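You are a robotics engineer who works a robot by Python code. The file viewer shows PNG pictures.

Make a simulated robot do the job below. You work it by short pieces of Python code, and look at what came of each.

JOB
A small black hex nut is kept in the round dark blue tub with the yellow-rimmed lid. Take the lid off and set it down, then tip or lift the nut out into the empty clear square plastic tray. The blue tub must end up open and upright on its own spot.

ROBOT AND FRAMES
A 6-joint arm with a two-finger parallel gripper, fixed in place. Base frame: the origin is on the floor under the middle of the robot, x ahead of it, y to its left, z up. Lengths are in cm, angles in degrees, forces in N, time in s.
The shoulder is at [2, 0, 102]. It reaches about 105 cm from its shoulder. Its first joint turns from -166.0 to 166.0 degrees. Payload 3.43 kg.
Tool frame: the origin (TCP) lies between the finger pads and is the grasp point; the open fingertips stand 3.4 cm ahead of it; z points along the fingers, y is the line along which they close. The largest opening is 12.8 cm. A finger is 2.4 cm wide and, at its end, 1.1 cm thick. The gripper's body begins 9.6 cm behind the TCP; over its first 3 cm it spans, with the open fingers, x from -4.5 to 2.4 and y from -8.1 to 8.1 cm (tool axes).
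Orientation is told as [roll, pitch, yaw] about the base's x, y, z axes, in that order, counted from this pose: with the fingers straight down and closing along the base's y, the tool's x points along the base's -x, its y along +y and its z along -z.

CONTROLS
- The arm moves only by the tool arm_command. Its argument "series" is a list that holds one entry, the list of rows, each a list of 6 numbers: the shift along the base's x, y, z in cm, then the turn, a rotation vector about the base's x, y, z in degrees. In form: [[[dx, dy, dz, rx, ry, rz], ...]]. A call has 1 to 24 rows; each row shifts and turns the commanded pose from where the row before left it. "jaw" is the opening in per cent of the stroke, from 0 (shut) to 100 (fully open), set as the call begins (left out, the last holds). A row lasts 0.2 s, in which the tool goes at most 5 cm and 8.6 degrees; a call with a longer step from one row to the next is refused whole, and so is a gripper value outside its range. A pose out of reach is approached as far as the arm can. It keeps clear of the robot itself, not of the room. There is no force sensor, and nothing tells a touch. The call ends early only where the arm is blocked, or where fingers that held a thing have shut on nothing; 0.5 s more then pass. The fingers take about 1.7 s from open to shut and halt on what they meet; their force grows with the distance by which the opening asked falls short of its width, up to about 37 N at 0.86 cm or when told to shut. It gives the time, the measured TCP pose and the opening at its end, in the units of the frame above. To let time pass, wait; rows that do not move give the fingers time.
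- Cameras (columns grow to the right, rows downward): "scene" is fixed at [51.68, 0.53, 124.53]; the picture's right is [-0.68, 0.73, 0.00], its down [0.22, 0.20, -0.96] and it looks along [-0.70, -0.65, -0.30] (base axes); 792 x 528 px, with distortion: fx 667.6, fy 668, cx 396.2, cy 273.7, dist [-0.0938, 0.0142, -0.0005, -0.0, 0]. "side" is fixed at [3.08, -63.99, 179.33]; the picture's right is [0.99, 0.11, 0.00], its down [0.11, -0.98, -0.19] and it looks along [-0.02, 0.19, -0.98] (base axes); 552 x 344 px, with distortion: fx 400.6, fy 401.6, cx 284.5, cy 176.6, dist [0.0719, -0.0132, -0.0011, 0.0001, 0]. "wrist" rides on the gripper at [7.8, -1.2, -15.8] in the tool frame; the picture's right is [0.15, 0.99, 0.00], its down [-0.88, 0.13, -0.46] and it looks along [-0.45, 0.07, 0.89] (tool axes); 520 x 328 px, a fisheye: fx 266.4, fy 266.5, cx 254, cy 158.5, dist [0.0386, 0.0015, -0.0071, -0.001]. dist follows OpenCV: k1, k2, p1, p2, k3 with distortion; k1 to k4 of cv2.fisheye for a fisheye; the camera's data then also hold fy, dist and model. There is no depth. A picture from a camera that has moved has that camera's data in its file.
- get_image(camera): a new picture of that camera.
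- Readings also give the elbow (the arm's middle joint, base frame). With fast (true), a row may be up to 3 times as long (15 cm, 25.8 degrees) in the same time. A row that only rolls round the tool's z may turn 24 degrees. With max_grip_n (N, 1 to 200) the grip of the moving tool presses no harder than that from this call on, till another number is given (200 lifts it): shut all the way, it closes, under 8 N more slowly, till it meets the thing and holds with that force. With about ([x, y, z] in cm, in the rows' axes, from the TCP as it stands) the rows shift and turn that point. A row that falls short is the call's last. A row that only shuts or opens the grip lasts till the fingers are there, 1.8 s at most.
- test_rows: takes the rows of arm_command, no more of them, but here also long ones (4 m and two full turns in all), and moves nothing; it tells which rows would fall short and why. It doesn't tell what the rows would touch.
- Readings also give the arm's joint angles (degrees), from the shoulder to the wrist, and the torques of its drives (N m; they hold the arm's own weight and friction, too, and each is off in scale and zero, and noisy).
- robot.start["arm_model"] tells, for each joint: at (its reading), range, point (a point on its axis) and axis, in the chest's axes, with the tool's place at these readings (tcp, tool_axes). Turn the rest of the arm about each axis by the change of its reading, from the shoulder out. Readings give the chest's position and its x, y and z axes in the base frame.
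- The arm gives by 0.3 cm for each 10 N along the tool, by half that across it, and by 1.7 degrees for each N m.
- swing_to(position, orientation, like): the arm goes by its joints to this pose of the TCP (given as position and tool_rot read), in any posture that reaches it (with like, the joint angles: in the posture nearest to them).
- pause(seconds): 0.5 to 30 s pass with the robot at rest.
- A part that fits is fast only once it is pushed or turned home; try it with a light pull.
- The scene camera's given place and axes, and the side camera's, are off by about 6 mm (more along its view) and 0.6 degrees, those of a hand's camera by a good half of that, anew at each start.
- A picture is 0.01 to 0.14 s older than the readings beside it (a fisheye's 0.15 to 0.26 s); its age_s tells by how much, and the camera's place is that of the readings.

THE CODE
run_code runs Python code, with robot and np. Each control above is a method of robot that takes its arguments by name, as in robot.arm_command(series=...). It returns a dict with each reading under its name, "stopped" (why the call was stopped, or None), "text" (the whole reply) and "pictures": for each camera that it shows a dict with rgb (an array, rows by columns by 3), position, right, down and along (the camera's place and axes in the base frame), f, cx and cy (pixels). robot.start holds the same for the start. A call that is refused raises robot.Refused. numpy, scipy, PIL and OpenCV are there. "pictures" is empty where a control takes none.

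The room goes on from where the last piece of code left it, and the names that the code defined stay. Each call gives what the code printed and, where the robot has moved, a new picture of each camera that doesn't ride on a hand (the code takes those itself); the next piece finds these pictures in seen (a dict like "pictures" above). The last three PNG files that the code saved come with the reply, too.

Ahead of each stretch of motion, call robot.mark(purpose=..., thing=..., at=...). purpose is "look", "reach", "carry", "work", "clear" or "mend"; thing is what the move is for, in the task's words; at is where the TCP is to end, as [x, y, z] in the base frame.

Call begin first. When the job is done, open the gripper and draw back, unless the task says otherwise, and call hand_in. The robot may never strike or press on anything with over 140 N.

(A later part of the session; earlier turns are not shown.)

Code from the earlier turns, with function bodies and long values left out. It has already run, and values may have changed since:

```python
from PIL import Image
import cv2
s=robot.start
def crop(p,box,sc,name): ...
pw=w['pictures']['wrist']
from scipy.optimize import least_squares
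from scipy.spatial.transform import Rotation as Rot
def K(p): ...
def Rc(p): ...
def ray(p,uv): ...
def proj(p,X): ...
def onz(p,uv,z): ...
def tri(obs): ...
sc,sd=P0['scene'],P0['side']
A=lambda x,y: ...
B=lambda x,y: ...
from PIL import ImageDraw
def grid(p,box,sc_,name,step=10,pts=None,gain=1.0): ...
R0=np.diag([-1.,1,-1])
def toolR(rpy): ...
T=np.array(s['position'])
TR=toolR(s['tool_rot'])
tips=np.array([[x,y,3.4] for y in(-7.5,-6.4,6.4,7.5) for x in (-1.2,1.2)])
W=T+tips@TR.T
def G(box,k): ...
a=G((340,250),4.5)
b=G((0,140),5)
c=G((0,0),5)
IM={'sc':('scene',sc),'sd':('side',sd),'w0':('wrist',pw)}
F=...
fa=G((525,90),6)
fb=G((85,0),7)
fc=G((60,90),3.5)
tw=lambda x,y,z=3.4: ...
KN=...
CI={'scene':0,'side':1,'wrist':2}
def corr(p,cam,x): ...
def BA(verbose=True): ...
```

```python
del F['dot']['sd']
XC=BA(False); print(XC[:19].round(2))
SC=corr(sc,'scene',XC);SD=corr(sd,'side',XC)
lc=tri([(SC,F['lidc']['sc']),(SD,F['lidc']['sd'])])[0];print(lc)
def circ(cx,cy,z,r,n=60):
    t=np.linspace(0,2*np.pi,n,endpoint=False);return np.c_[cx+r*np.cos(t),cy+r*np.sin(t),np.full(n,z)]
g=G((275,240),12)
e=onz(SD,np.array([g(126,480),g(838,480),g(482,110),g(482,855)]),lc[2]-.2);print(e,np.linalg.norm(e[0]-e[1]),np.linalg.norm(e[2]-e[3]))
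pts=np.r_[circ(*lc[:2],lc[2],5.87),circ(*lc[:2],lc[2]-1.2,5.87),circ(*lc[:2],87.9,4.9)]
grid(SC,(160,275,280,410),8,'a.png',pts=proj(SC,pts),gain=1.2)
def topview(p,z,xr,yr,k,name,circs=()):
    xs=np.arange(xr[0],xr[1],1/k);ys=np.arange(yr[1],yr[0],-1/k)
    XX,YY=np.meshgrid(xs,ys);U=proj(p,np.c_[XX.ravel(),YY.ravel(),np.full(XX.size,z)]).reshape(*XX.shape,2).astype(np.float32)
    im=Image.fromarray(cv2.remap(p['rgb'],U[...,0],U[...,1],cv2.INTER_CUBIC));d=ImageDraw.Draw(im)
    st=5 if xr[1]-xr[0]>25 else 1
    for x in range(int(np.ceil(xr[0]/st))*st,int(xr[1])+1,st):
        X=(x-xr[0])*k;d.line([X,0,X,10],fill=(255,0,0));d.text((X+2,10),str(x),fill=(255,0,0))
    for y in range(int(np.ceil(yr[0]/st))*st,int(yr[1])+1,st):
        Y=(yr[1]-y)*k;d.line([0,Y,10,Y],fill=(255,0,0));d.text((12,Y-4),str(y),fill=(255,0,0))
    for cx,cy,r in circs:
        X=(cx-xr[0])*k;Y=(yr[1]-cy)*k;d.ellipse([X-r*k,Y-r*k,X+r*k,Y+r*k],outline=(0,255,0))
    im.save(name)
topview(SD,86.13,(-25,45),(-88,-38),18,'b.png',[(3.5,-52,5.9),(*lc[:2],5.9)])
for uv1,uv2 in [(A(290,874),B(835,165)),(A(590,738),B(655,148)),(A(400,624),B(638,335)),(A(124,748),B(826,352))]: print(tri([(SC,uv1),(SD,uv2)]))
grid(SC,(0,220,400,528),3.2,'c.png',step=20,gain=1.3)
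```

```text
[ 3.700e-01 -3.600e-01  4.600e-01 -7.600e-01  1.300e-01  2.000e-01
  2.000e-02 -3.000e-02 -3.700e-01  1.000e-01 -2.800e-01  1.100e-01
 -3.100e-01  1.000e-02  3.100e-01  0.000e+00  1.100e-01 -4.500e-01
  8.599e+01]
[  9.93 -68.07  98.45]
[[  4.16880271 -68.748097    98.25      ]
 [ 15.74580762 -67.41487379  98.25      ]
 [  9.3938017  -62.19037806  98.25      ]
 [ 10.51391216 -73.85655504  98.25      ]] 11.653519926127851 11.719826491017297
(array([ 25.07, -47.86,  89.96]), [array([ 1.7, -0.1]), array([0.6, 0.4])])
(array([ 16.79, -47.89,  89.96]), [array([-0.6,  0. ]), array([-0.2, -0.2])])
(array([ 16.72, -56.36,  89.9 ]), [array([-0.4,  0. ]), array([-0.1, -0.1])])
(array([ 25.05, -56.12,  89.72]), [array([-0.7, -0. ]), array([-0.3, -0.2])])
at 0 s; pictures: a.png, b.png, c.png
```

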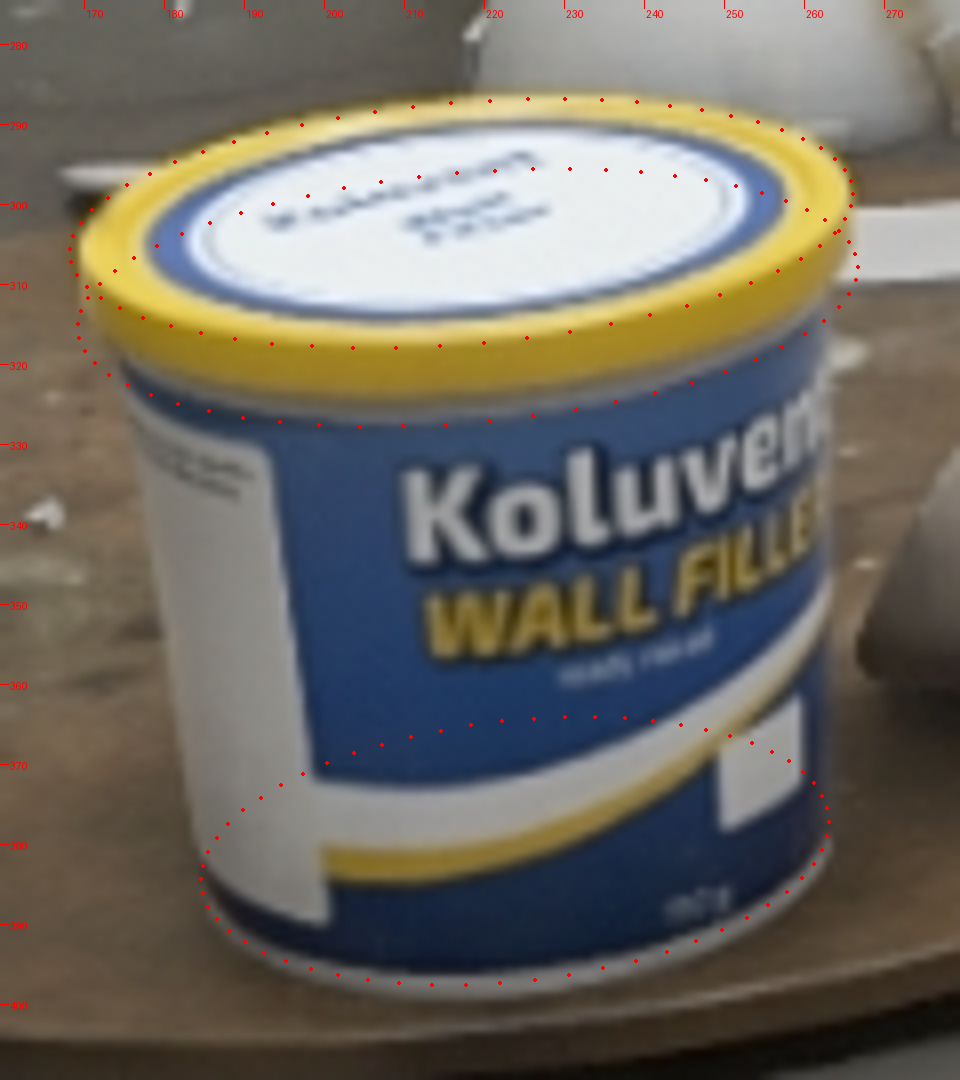

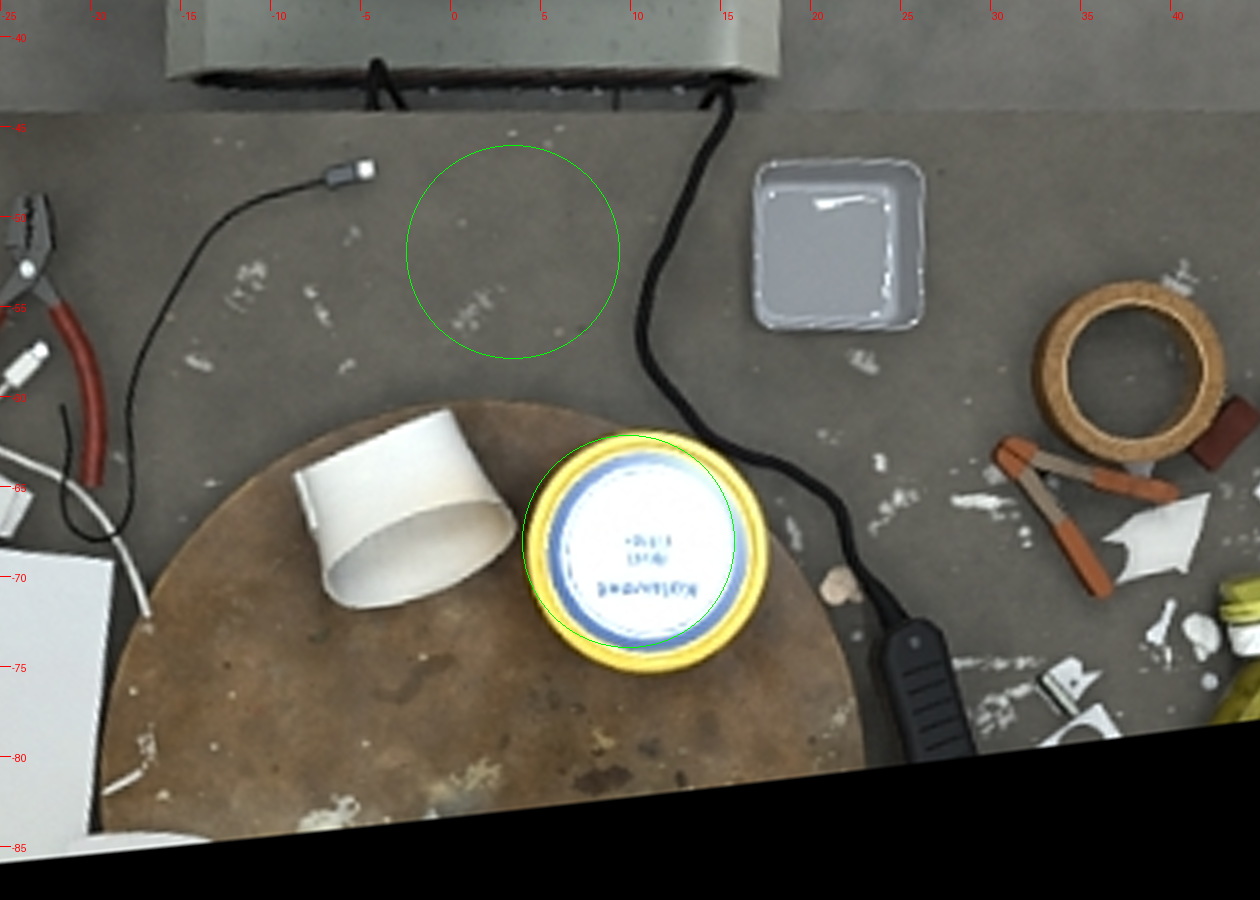

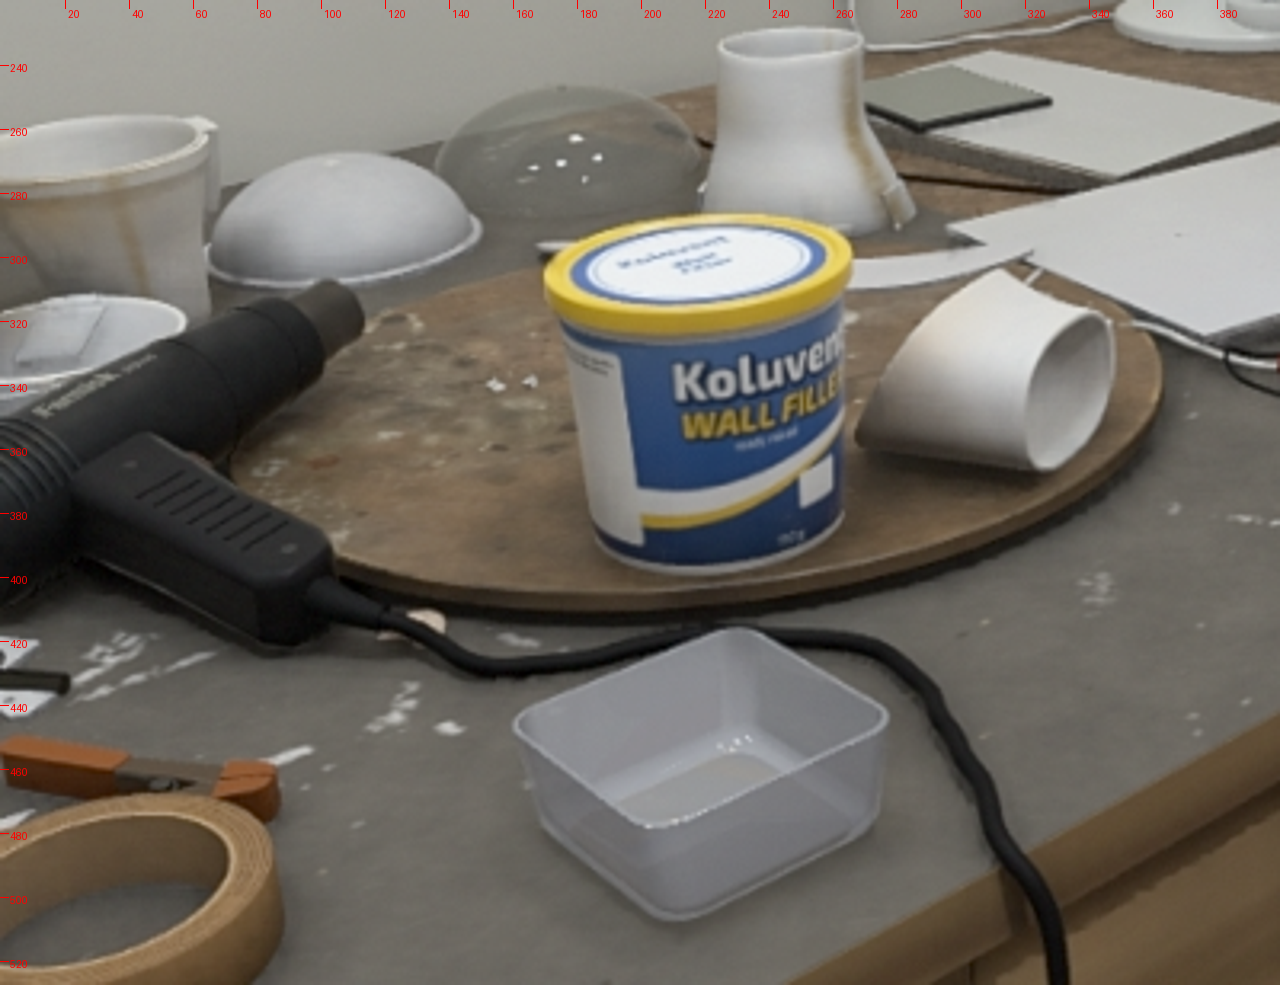

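```python
cur={'p':np.array(s['position'],float),'R':Rot.from_euler('xyz',s['tool_rot'],degrees=True)}
def show(r): print({k:r[k] for k in('stopped','clock','position','tool_rot','opening','joint angles','joint torques')})
def plan(wps,rpy=None,v=4.2,w=7.5,rot_span=(0,1),nmin=2,blend=0):
    P=np.array([cur['p']]+[np.array(q,float) for q in wps])
    if blend and len(P)>2:
        Q=[P[0]]
        for i in range(1,len(P)-1):
            u=P[i-1]-P[i];w_=P[i+1]-P[i];lu=np.linalg.norm(u);lw=np.linalg.norm(w_)
            a_=P[i]+u/lu*min(blend,lu/2);b_=P[i]+w_/lw*min(blend,lw/2)
            for t in np.linspace(0,1,12):Q.append((1-t)**2*a_+2*t*(1-t)*P[i]+t*t*b_)
        P=np.array(Q+[P[-1]])
    L=np.r_[0,np.cumsum(np.linalg.norm(np.diff(P,axis=0),axis=1)+1e-9)]
    R1=cur['R'] if rpy is None else (rpy if isinstance(rpy,Rot) else Rot.from_euler('xyz',rpy,degrees=True))
    rv=np.degrees((R1*cur['R'].inv()).as_rotvec())
    for n in range(nmin,60):
        t=(np.arange(n)+.5)/n; sp=np.minimum(1,np.minimum(t,1-t)/.25); sp=np.sin(sp*np.pi/2); u=np.r_[0,np.cumsum(sp)]/sp.sum()
        X=np.array([np.interp(u*L[-1],L,P[:,k]) for k in range(3)]).T
        f=np.clip((u-rot_span[0])/(rot_span[1]-rot_span[0]),0,1)
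        rows=np.c_[np.diff(X,axis=0),np.diff(f)[:,None]*rv]
        if np.linalg.norm(rows[:,:3],axis=1).max()<=v and np.linalg.norm(rows[:,3:],axis=1).max()<=w: break
    return rows,P[-1],R1
def go(wps,rpy=None,jaw=None,grip=None,**k):
    rows,p1,R1=plan(wps,rpy,**k); assert len(rows)<=24,len(rows)
    kw={}
    if jaw is not None: kw['jaw']=jaw
    if grip is not None: kw['max_grip_n']=grip
    r=robot.arm_command(series=[rows.round(4).tolist()],**kw)
    if r['stopped']: cur['p']=np.array(r['position'],float);cur['R']=Rot.from_euler('xyz',r['tool_rot'],degrees=True);print(r['text'])
    else: cur['p']=p1;cur['R']=R1
    print(len(rows),'rows');show(r);return r
tgt=[9.93,-68.07,106.5]
rows,_,_=plan([tgt],[0,0,-90])
t=robot.test_rows(series=[rows.round(4).tolist()]);print(t['text'])
```

```text
every row is in reach
at 0 s; pictures: scene, side
```

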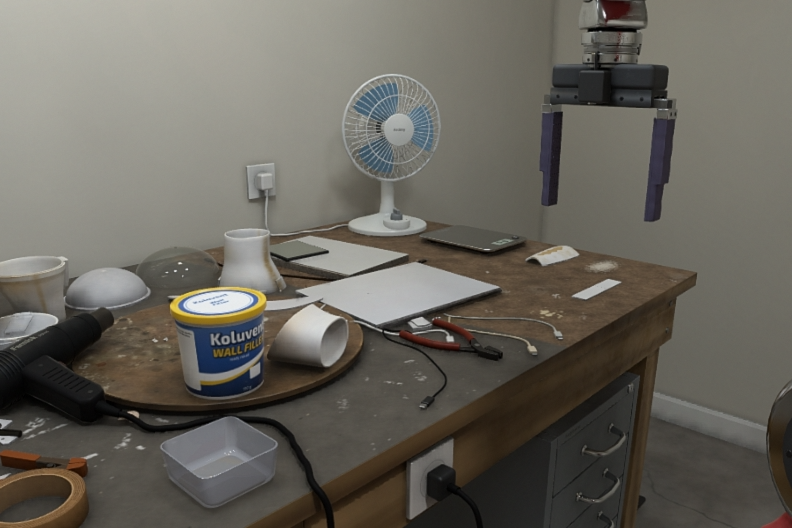

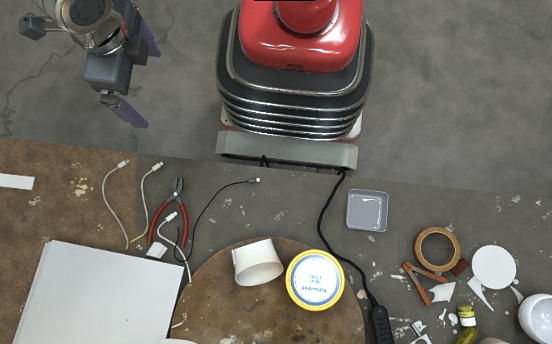

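```python
robot.mark(purpose='reach',thing='yellow-rimmed lid',at=[9.93,-68.07,101.1])
r1=go([[9.93,-68.07,105.5]],[0,0,-90])
w1=robot.get_image(camera='wrist')['pictures']['wrist']
sc1=robot.get_image(camera='scene')['pictures']['scene']
sd1=robot.get_image(camera='side')['pictures']['side']
def tipsW(r,op=None):
    h=(r['opening'] if op is None else op)/2
    t=np.array([[x,y,3.4] for y in(-h-1.1,-h,h,h+1.1) for x in (-1.2,1.2)])
    return np.array(r['position'])+t@toolR(r['tool_rot']).T
W1=corr(w1,'wrist',XC)
grid(W1,(0,0,520,328),2.8,'a.png',step=20,pts=proj(W1,np.r_[circ(*lc[:2],98.4,5.77),tipsW(r1)]))
grid(sc1,(140,200,300,340),7,'b.png',pts=proj(SC,tipsW(r1)),gain=1.3)
```

```text
15 rows
{'stopped': None, 'clock': 4.0, 'position': [10.06, -67.77, 105.46], 'tool_rot': [-0.1, 0.0, -90.4], 'opening': 12.8, 'joint angles': [83.2, 38.5, 0.0, 57.1, -0.2, 84.4, 7.1], 'joint torques': [1.6, -36.13, -0.61, -12.36, 0.15, 0.29, -0.12]}
at 4 s; pictures: scene, side, a.png, b.png
```

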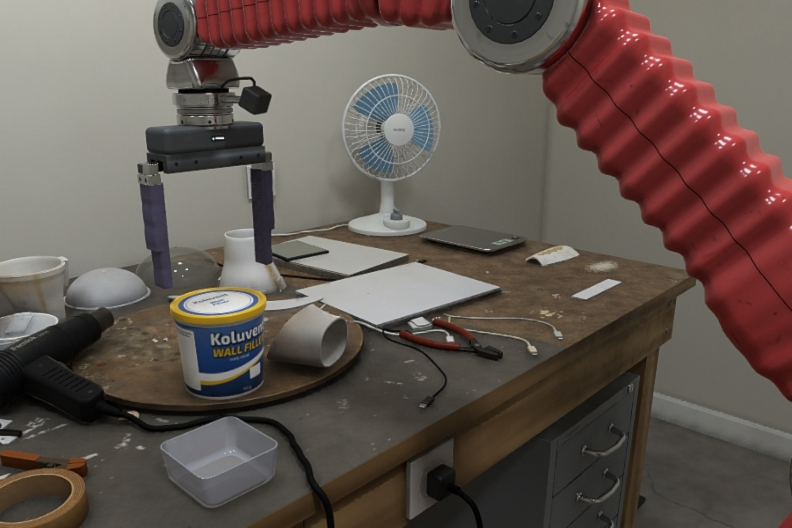

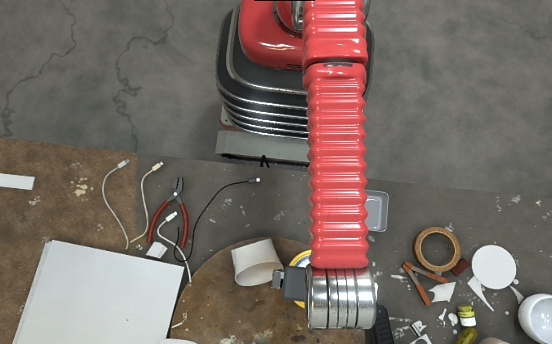

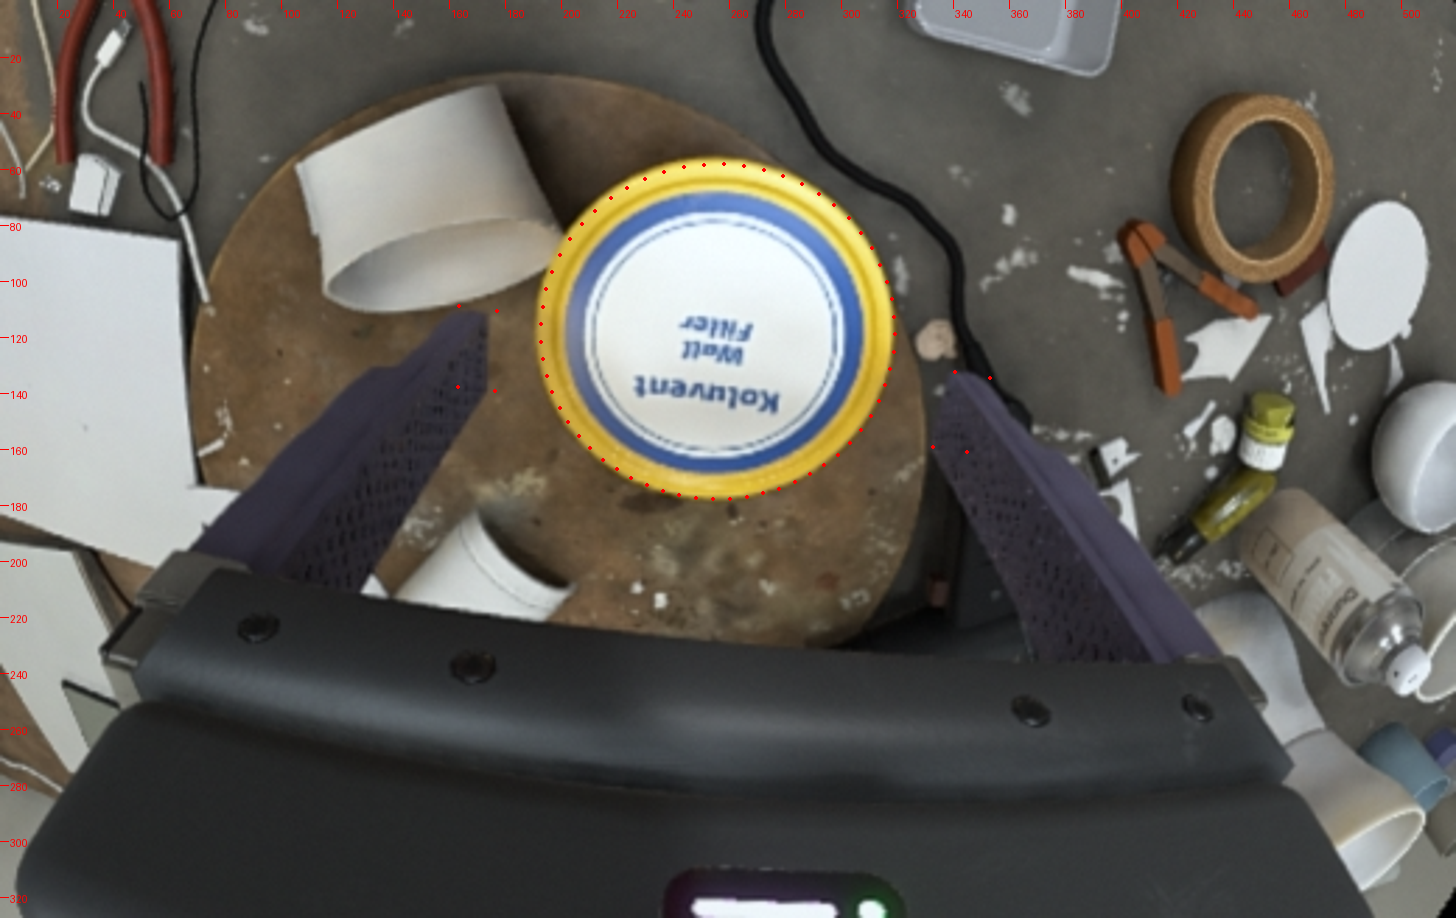

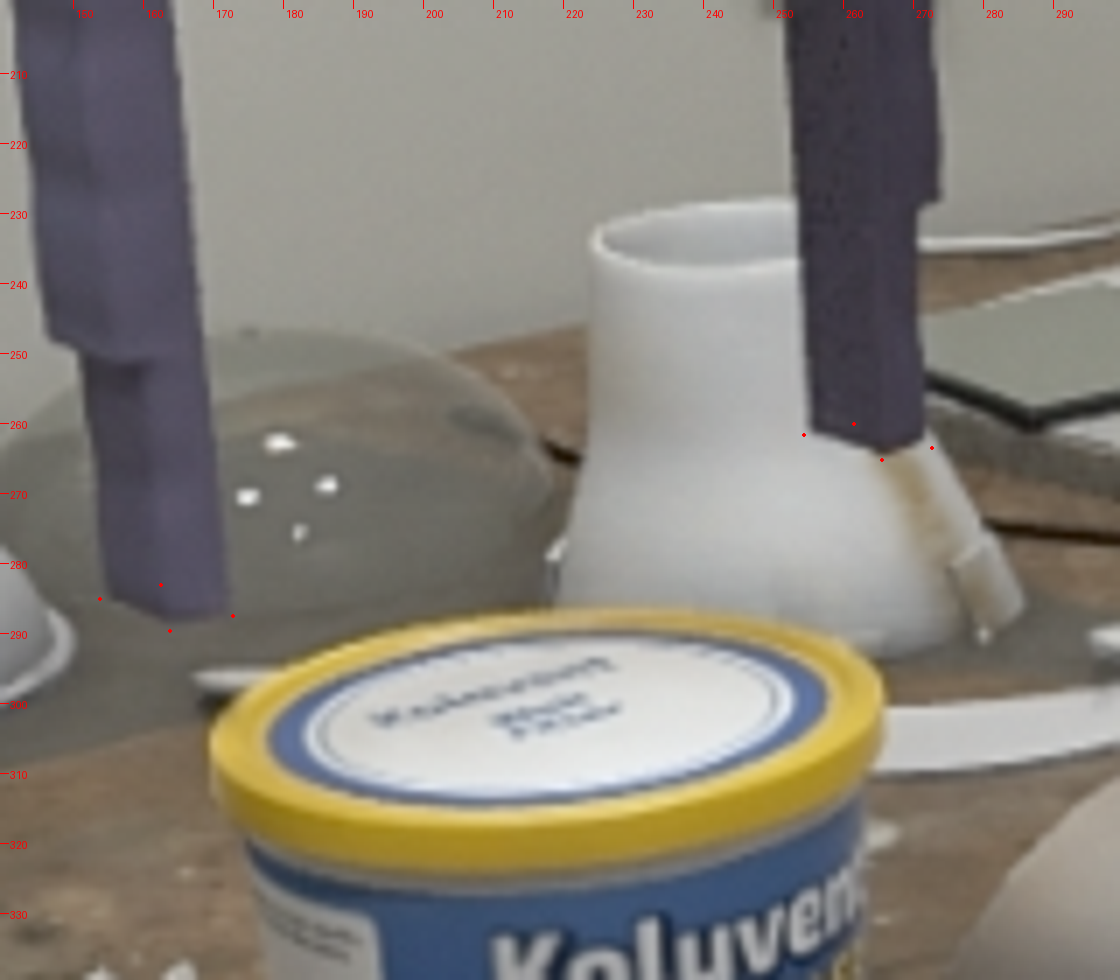

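```python
mR=np.array([[0.15,0.99,0.0],[-0.88,0.13,-0.46],[-0.45,0.07,0.89]])
mR=Rc(pw)@R0   # camera axes in the tool, taking the start as exactly level
def tcp_from_cam(p):
    Rt=Rc(p).T@mR
    return (p['position']-Rt@np.array([7.8,-1.2,-15.8])).round(2),Rot.from_matrix(Rt@R0).as_euler('xyz',degrees=True).round(2)
print(tcp_from_cam(pw),tcp_from_cam(w1))
print(mR.round(4))
grid(w1,(0,0,260,170),5.5,'a.png',step=20)
grid(w1,(260,0,520,230),5,'b.png',step=20)
grid(sd,(320,180,552,344),6,'c.png',step=20)
```

```text
(array([-25.19, -36.46, 112.41]), array([ 0.,  0., -0.])) (array([ 10.12, -67.75, 105.57]), array([-7.000e-02, -1.000e-02, -9.023e+01]))
[[ 1.453e-01  9.893e-01  4.000e-04]
 [-8.803e-01  1.295e-01 -4.563e-01]
 [-4.516e-01  6.590e-02  8.898e-01]]
at 4 s; pictures: a.png, b.png, c.png
```

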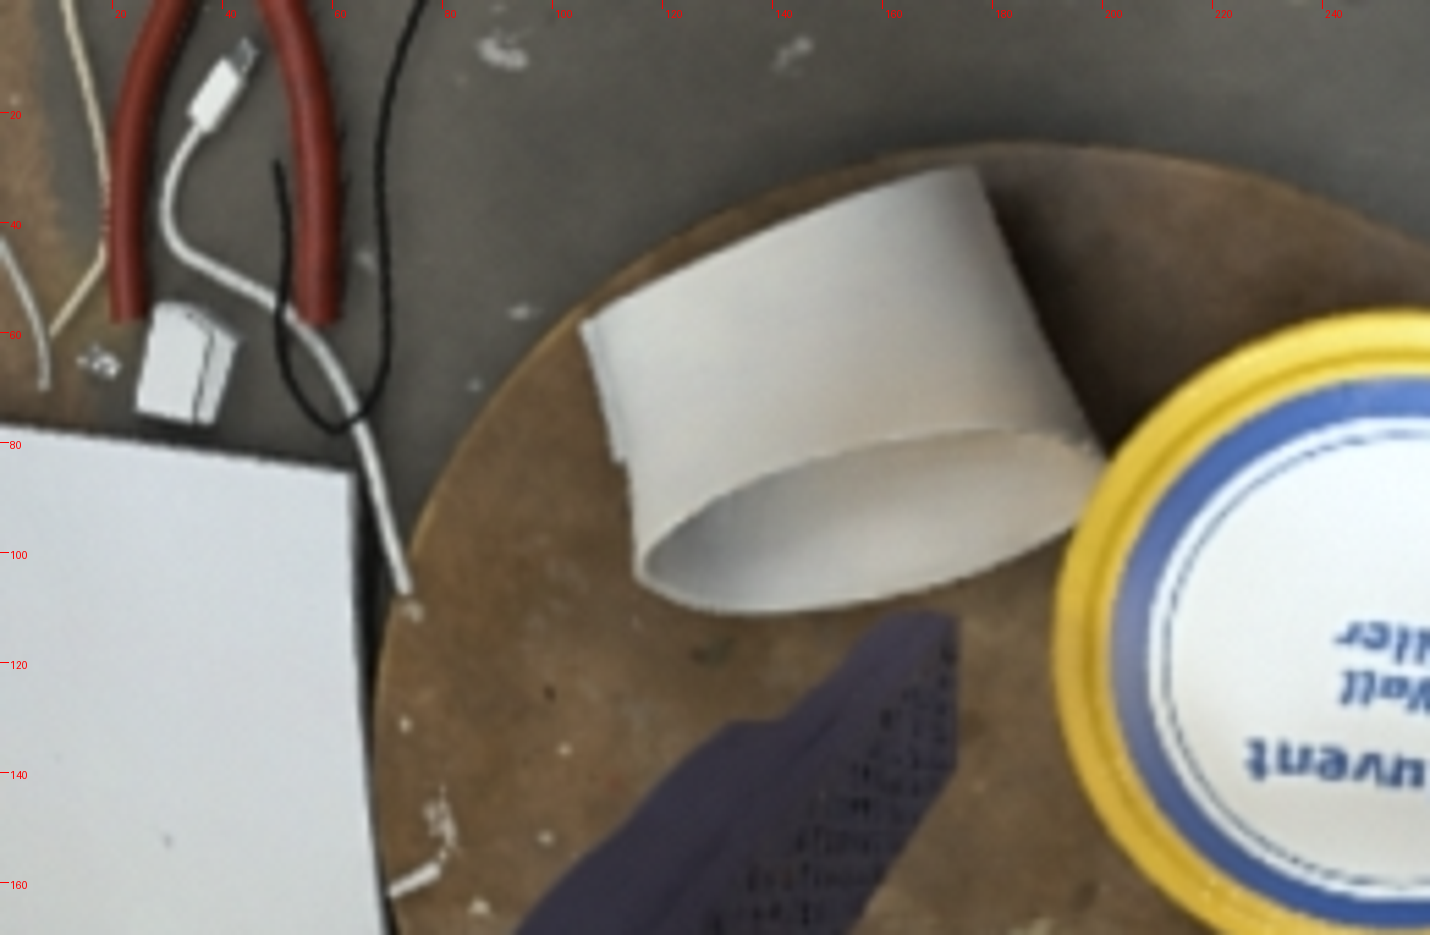

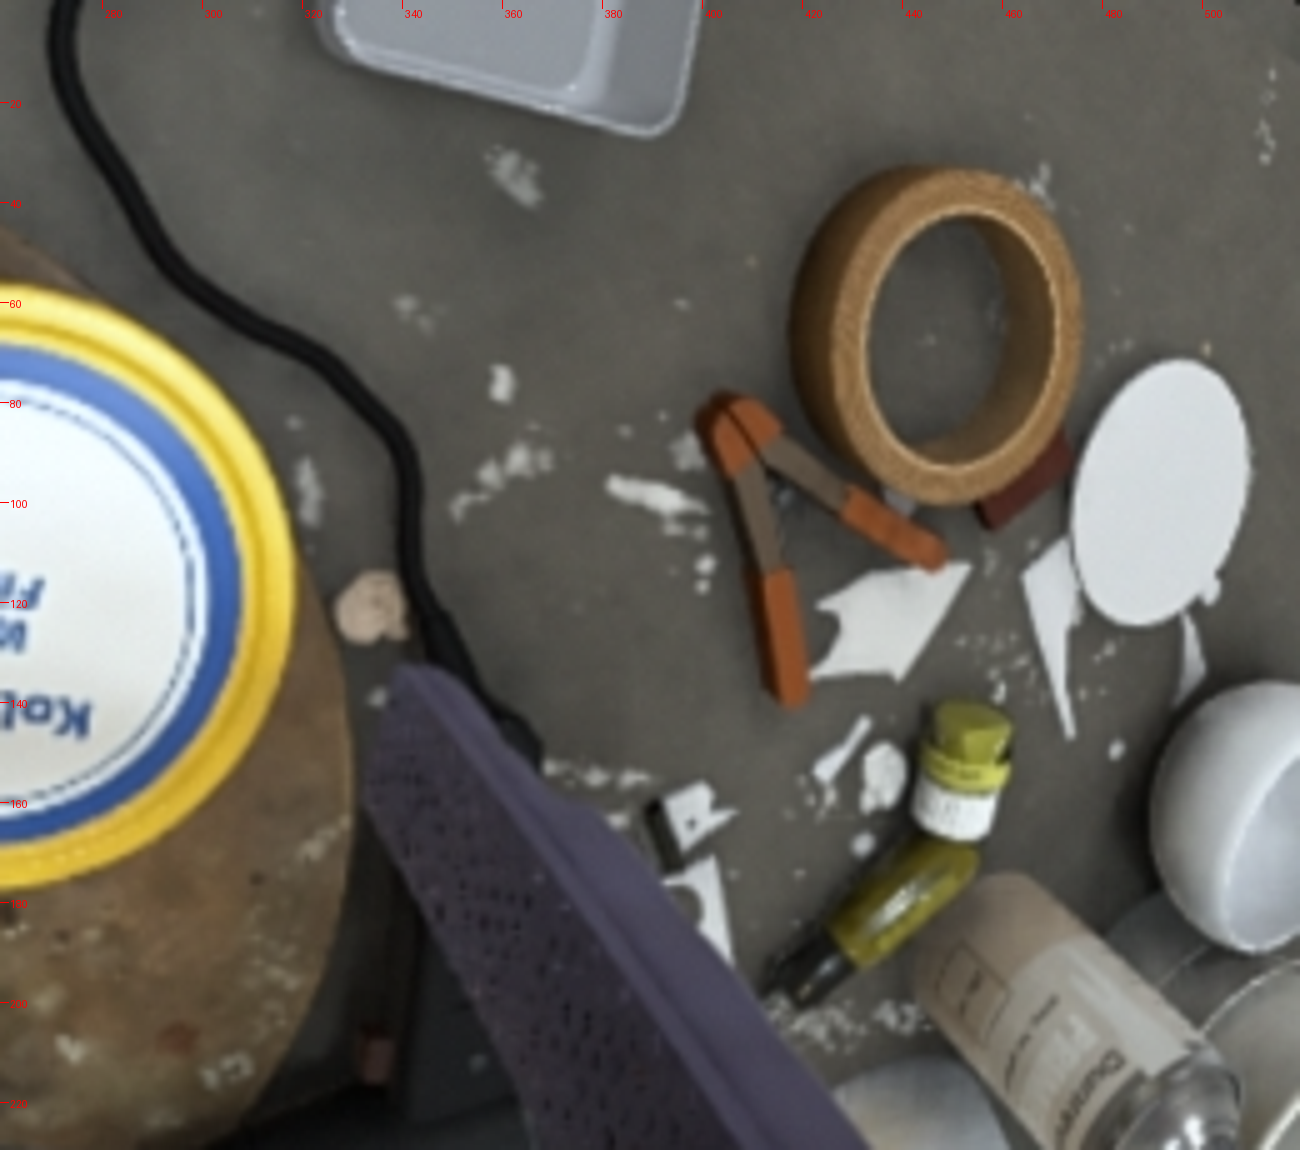

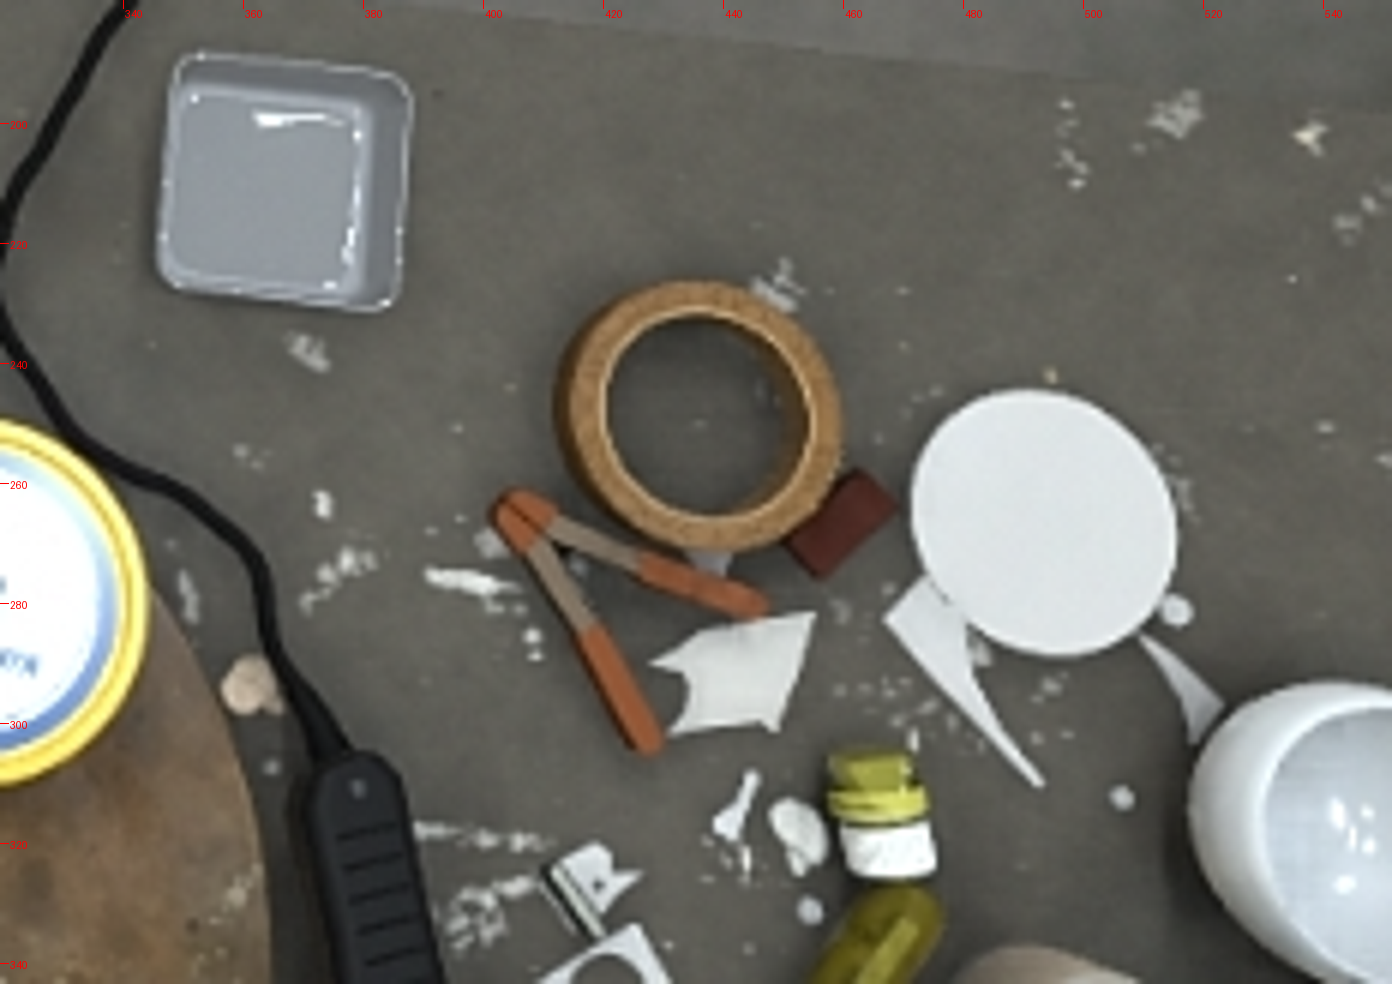

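```python
a1=G((0,0),5.5);b1=G((260,0),5);c1=G((320,180),6);s3=G((0,220),3.2)
F['sheet']['w1']=a1(352,474);F['dot']['w1']=a1(167,841);F['t_s1']['w1']=a1(521,311);F['t_s4']['w1']=a1(794,52);F['t_s5']['w1']=b1(502,383);F['t_s5']['sd']=c1(322,503)
F['t_s6']={'w1':b1(682,303),'sd':c1(458,428),'sc':s3(357,825)}
F['t_s7']={'w1':b1(1207,348),'sd':c1(1051,375)}
F['t_s8']={'w1':b1(706,565),'sd':c1(533,636)}
F['d1']={'w1':b1(1117,749),'sd':c1(1122,796)}
F['d2']={'w1':b1(862,844),'sd':c1(810,910)}
F['t_s9']={'w1':a1(503,52),'sd':b(1062,404),'sc':a(312,501)}
F['b1']={'w1':a1(405,723),'sd':b(919,805),'w0':c(220,548)}
F['b2']={'w1':a1(564,749),'sd':b(1041,824)}
F['b3']={'w1':G((0,0),2.8)(660,600),'w0':c(172,1055),'sc':s3(495,385)}
del F['lidc']
ST={'0':dict(r=s,w=pw),'1':dict(r=r1,w=w1)}
fs=G((140,200),7)
# (camera, station, sx, y, uv, sigma): fingertip corners
KN=[('sc','0',-1,-6.4,fa(139,697),1),('sc','0',1,-6.4,fa(192,684),1),('sc','0',-1,-7.45,fa(98,689),1),
    ('sc','0',-1,6.4,fa(714,786),1),('sc','0',-1,7.45,fa(768,792),1),('sc','0',1,7.45,fa(810,774),1),
    ('sd','0',-1,6.4,fb(528,401),1),('sd','0',-1,-7.45,fb(439,899),1),
    ('w0','0',1,-6.4,fc(401,77),.7),('w0','0',-1,-6.4,fc(398,174),.7),('w0','0',1,6.4,fc(974,150),.7),('w0','0',-1,6.4,fc(951,242),.7),
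    ('w1','1',1,-6.4,a1(961,617),.7),('w1','1',-1,-6.4,a1(958,768),.7),('w1','1',1,6.4,b1(394,663),.7),('w1','1',-1,6.4,b1(360,797),.7),
    ('sc','1',-1,-6.4,fs(812,433),1),('sc','1',1,-6.4,fs(882,454),1),('sc','1',1,-7.45,fs(925,444),1),
    ('sc','1',-1,7.45,fs(105,596),1),('sc','1',1,7.45,fs(171,622),1),('sc','1',1,6.4,fs(231,611),1)]
def wcam(Tp,Rt,x):
    q=dict(pw);q['position']=Tp+Rt@np.array([7.8,-1.2,-15.8]);q['right'],q['down'],q['along']=mR@Rt.T
    return corr(q,'wrist',x)
def edgepts(p,cxy,z,r0,r1_,score,n=72,rng=None):
    out=[];rs=np.linspace(r0,r1_,60)
    for t in (np.linspace(0,2*np.pi,n,endpoint=False) if rng is None else np.radians(np.linspace(*rng,n))):
        U=proj(p,np.c_[cxy[0]+rs*np.cos(t),cxy[1]+rs*np.sin(t),np.full(60,z)]).astype(np.float32)
        v=score(cv2.remap(p['rgb'].astype(np.float32),U[None,:,0],U[None,:,1],cv2.INTER_LINEAR)[0])
        h=(v.max()+v.min())/2;i=np.where((v[:-1]>h)&(v[1:]<=h))[0]
        if len(i): i=i[0];f=(v[i]-h)/(v[i]-v[i+1]);out.append(U[i]*(1-f)+U[i+1]*f)
    return np.array(out)
blue=lambda v:v[:,2]-v[:,0]
RING={'sc':edgepts(SC,lc,98.45,4.5,5.4,blue,36),'sd':edgepts(SD,lc,98.45,4.5,5.4,blue,36),'w1':edgepts(W1,lc,98.45,4.5,5.4,blue,36)}
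def BA2():
    names=list(F);ns=len(ST);o0=23+6*ns
    sig=np.array([.5,.5,.8,.5,.5,.5]*2+[.25,.25,.35,.3,.3,.3])
    def unpack(x):
        C={'sc':corr(sc,'scene',x),'sd':corr(sd,'side',x)};TT={}
        for j,(k,v) in enumerate(ST.items()):
            d=x[23+6*j:29+6*j];tc,rc=tcp_from_cam(v['w'])
            Tp=(np.array(v['r']['position'])+tc)/2+d[:3]
            Rt=Rot.from_rotvec(np.radians(d[3:])).as_matrix()@toolR((np.array(v['r']['tool_rot'])+rc)/2)
            TT[k]=(Tp,Rt);C['w'+k]=wcam(Tp,Rt,x);C['w'+k]['rgb']=v['w']['rgb']
        return C,TT
    x0=np.r_[XC[:19],lc,4.8,np.zeros(6*ns)];C,_=unpack(x0)
    x0=np.r_[x0,np.ravel([tri([(C[i],uv) for i,uv in F[n].items()])[0] for n in names])]
    def res(x):
        C,TT=unpack(x);r=[x[:18]/sig,x[23:o0]/.1]
        for j,n in enumerate(names):
            X=x[o0+3*j:o0+3+3*j]
            for i,uv in F[n].items(): r.append((proj(C[i],X)-uv)/.4)
            if n.startswith('t_'): r.append([(X[2]-x[18])/.03])
        for i,k,sx,y,uv,sg in KN: r.append((proj(C[i],TT[k][0]+TT[k][1]@np.array([sx*1.14,y,3.36]))-uv)/sg)
        for i,U in RING.items():
            X=onz(C[i],U,x[21]);d=X[:,:2]-x[19:21];Y=np.c_[x[19:21]+d/np.linalg.norm(d,axis=1)[:,None]*x[22],X[:,2]]
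            r.append(np.sign(np.linalg.norm(d,axis=1)-x[22])*np.linalg.norm(proj(C[i],Y)-U,axis=1)/1.0)
        return np.concatenate(r)
    o=least_squares(res,x0,loss='soft_l1',f_scale=2);x=o.x;sv=np.sqrt(np.diag(np.linalg.inv(o.jac.T@o.jac)))
    C,TT=unpack(x)
    print('cost',o.cost,len(o.fun)-len(x));print(x[:18].reshape(3,6).round(2),'table,ring',x[18:23].round(2),sv[18:23].round(2))
    for k in TT: print(k,TT[k][0].round(2),Rot.from_matrix(TT[k][1]@R0).as_euler('xyz',degrees=True).round(2))
    for j,n in enumerate(names):
        X=x[o0+3*j:o0+3+3*j];print(n,X.round(2),{i:(proj(C[i],X)-uv).round(1).tolist() for i,uv in F[n].items()})
    print([(i,(proj(C[i],TT[k][0]+TT[k][1]@np.array([sx*1.14,y,3.36]))-uv).round(1).tolist()) for i,k,sx,y,uv,sg in KN])
    return x,C,TT
X2,C,TT=BA2()
```

```text
cost 15.1869019983206 212
[[ 0.36 -0.49  0.37 -0.66  0.1   0.26]
 [-0.   -0.11 -0.45  0.07 -0.34  0.13]
 [-0.07  0.04  0.25  0.05  0.05 -0.58]] table,ring [ 86.     9.98 -67.92  98.46   4.85] [0.11 0.09 0.1  0.09 0.02]
0 [-25.09 -36.64 112.37] [-0.02  0.05  0.02]
1 [ 10.04 -67.72 105.5 ] [-1.00e-01 -1.00e-02 -9.03e+01]
usbk [ -4.68 -47.3   86.35] {'sc': [-0.1, -0.0], 'sd': [-0.1, 0.1], 'w0': [0.2, 0.0]}
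usbc [-27.85 -46.01  86.46] {'sc': [0.1, 0.1], 'sd': [-0.1, -0.1], 'w0': [-0.2, 0.1]}
usbw [-35.79 -46.36  86.46] {'sc': [-0.1, -0.1], 'sd': [0.1, 0.1], 'w0': [0.1, -0.1]}
rivet [-23.19 -52.91  87.19] {'sc': [0.1, -0.0], 'sd': [-0.1, 0.2], 'w0': [0.1, 0.1]}
sheet [-18.39 -68.89  87.36] {'sc': [-0.4, 0.2], 'sd': [0.2, -0.2], 'w0': [-0.2, -0.2], 'w1': [-0.4, -0.2]}
dot [-28.53 -81.14  87.49] {'sc': [-0.0, -0.2], 'w0': [0.1, -0.1], 'w1': [0.2, -0.0]}
strip1 [-55.75 -52.5   86.31] {'sc': [0.1, -0.0], 'sd': [0.1, 0.1]}
strip2 [-55.85 -55.47  86.18] {'sc': [-0.2, 0.1], 'sd': [-0.1, -0.2]}
t_s1 [-13.3 -64.7  86. ] {'sc': [-0.0, -0.0], 'sd': [-0.1, 0.1], 'w0': [0.1, -0.1], 'w1': [0.1, -0.0]}
t_s2 [ -5.4 -50.9  86. ] {'sc': [0.2, -0.1], 'sd': [0.0, 0.4], 'w0': [0.1, 0.2]}
t_s3 [-27.41 -51.35  86.  ] {'sc': [0.0, -0.0], 'sd': [0.0, -0.0], 'w0': [-0.0, 0.0]}
t_s4 [ -5.74 -58.19  86.  ] {'sc': [0.0, 0.1], 'sd': [-0.0, 0.1], 'w1': [-0.0, -0.0]}
t_s5 [ 23.99 -63.51  86.  ] {'sc': [0.1, 0.0], 'sd': [0.2, 0.1], 'w1': [0.0, 0.1]}
t_s6 [ 28.88 -60.09  86.  ] {'w1': [0.0, 0.1], 'sd': [-0.1, -0.1], 'sc': [-0.0, -0.0]}
t_s7 [ 50.87 -55.43  86.  ] {'w1': [-0.1, 0.0], 'sd': [0.1, -0.1]}
t_s8 [ 32.06 -67.4   86.  ] {'w1': [-0.0, -0.0], 'sd': [0.0, 0.0]}
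d1 [ 53.16 -70.32  86.37] {'w1': [0.0, -0.0], 'sd': [-0.0, 0.0]}
d2 [ 42.24 -75.7   86.21] {'w1': [0.1, -0.0], 'sd': [-0.1, 0.1]}
t_s9 [-13.97 -57.98  86.  ] {'w1': [-0.1, 0.1], 'sd': [0.2, -0.2], 'sc': [-0.0, -0.0]}
b1 [-17.28 -76.03  87.58] {'w1': [0.0, 0.0], 'sd': [-0.1, -0.1], 'w0': [0.0, 0.0]}
b2 [-11.85 -76.26  87.63] {'w1': [0.0, 0.0], 'sd': [-0.0, -0.0]}
b3 [  9.51 -87.36  87.7 ] {'w1': [0.3, 0.1], 'w0': [-0.1, -0.1], 'sc': [0.2, 0.0]}
[('sc', [0.7, -0.1]), ('sc', [0.8, -0.2]), ('sc', [0.4, 0.1]), ('sc', [-0.2, -0.2]), ('sc', [-0.6, 0.2]), ('sc', [0.1, 0.3]), ('sd', [-0.5, 0.1]), ('sd', [-0.3, -0.5]), ('w0', [0.1, 0.1]), ('w0', [0.5, -0.2]), ('w0', [0.4, 0.5]), ('w0', [-0.2, -0.3]), ('w1', [-0.1, -0.0]), ('w1', [0.0, -0.1]), ('w1', [-0.1, 0.7]), ('w1', [-0.5, -0.5]), ('sc', [-0.7, -0.4]), ('sc', [-0.2, -0.0]), ('sc', [0.5, -0.2]), ('sc', [0.2, -0.3]), ('sc', [0.4, 0.3]), ('sc', [0.3, -0.2])]
at 4 s; pictures: none, as the robot has not moved
```

```python
XC=X2;SC,SD=C['sc'],C['sd'];lc=X2[19:22]
yel=lambda v:(v[:,0]+v[:,1])/2-v[:,2]
U=edgepts(C['w1'],lc,98.3,5.3,6.4,yel,24);X=onz(C['w1'],U,98.3);print(np.linalg.norm(X[:,:2]-lc[:2],axis=1).round(2))
d=SC['position'][:2]-lc[:2];d/=np.linalg.norm(d)
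for z in np.arange(99,96.8,-.1):
    u=proj(SC,[*(lc[:2]+d*5.78),z]).astype(np.float32)
    print(round(z,1),cv2.getRectSubPix(sc['rgb'],(1,1),tuple(map(float,u)))[0,0],end='; ')
pts=np.r_[circ(*lc[:2],98.45,5.75),circ(*lc[:2],97.6,5.75),circ(*lc[:2],87.6,4.8)]
grid(SC,(160,275,280,410),8,'a.png',pts=proj(SC,pts),gain=1.2)
```

```text
[5.85 5.86 5.82 5.81 5.83 5.86 5.85 5.84 5.82 5.8  5.8  5.81 5.8  5.84
 5.88 5.89 5.91 5.94 5.94 5.93 5.91 5.91 5.88 5.87]
99.0 [135 148 170]; 98.9 [107 115 122]; 98.8 [155 152 123]; 98.7 [212 197 129]; 98.6 [214 189  95]; 98.5 [186 157  58]; 98.4 [157 127  31]; 98.3 [147 118  25]; 98.2 [145 116  26]; 98.1 [143 114  26]; 98.0 [140 112  27]; 97.9 [136 110  34]; 97.8 [127 105  45]; 97.7 [107  92  52]; 97.6 [89 80 59]; 97.5 [83 80 72]; 97.4 [85 87 89]; 97.3 [61 70 83]; 97.2 [47 61 83]; 97.1 [41 59 87]; 97.0 [41 61 91]; 96.9 [42 61 93]; 96.8 [40 59 88];
at 4 s; pictures: a.png
```

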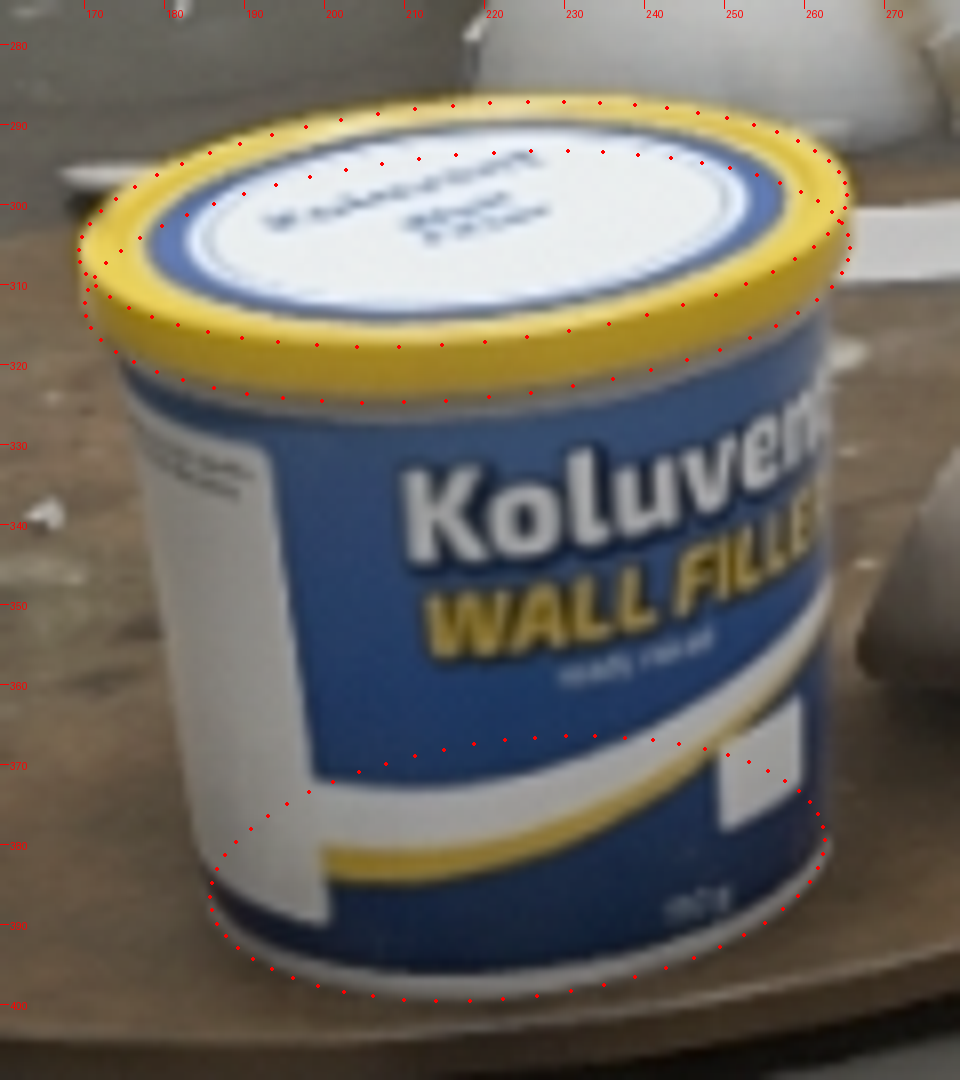

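```python
cur['p']=TT['1'][0].copy();cur['R']=Rot.from_matrix(TT['1'][1]@R0)
robot.mark(purpose='reach',thing='yellow-rimmed lid',at=[9.98,-67.92,101.05])
r=go([[9.98,-67.92,101.05]],[0,0,-90],v=1.5)
r=robot.arm_command(series=[[[0]*6]],jaw=80,max_grip_n=15);show(r)
def snap():
    w=robot.get_image(camera='wrist')['pictures']['wrist'];q=wcam(cur['p'],cur['R'].as_matrix()@R0,XC);q['rgb']=w['rgb']
    print('cam tcp',tcp_from_cam(w),'cmd',cur['p'].round(2))
    return q,corr(robot.get_image(camera='scene')['pictures']['scene'],'scene',XC)
W2,S2=snap()
grid(W2,(0,0,520,328),2.5,'a.png',step=20)
grid(S2,(140,250,300,410),6,'b.png',gain=1.3)
```

```text
4 rows
{'stopped': None, 'clock': 5.2, 'position': [9.79, -67.99, 101.1], 'tool_rot': [-0.2, 0.0, -89.9], 'opening': 12.8, 'joint angles': [83.4, 39.1, 0.0, 62.2, -0.2, 78.7, 6.4], 'joint torques': [1.87, -37.53, -0.55, -11.91, 0.14, 0.08, -0.09]}
{'stopped': None, 'clock': 6.4, 'position': [9.79, -67.89, 101.23], 'tool_rot': [0.1, -0.1, -89.8], 'opening': 11.74, 'joint angles': [83.5, 38.9, 0.0, 62.6, 0.2, 78.4, 6.2], 'joint torques': [1.5, -35.97, -0.55, -12.31, 0.09, 0.27, -0.05]}
cam tcp (array([  9.83, -67.77, 101.24]), array([ 2.600e-01, -6.000e-02, -8.976e+01])) cmd [  9.98 -67.92 101.05]
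at 6 s; pictures: scene, side, a.png, b.png
```

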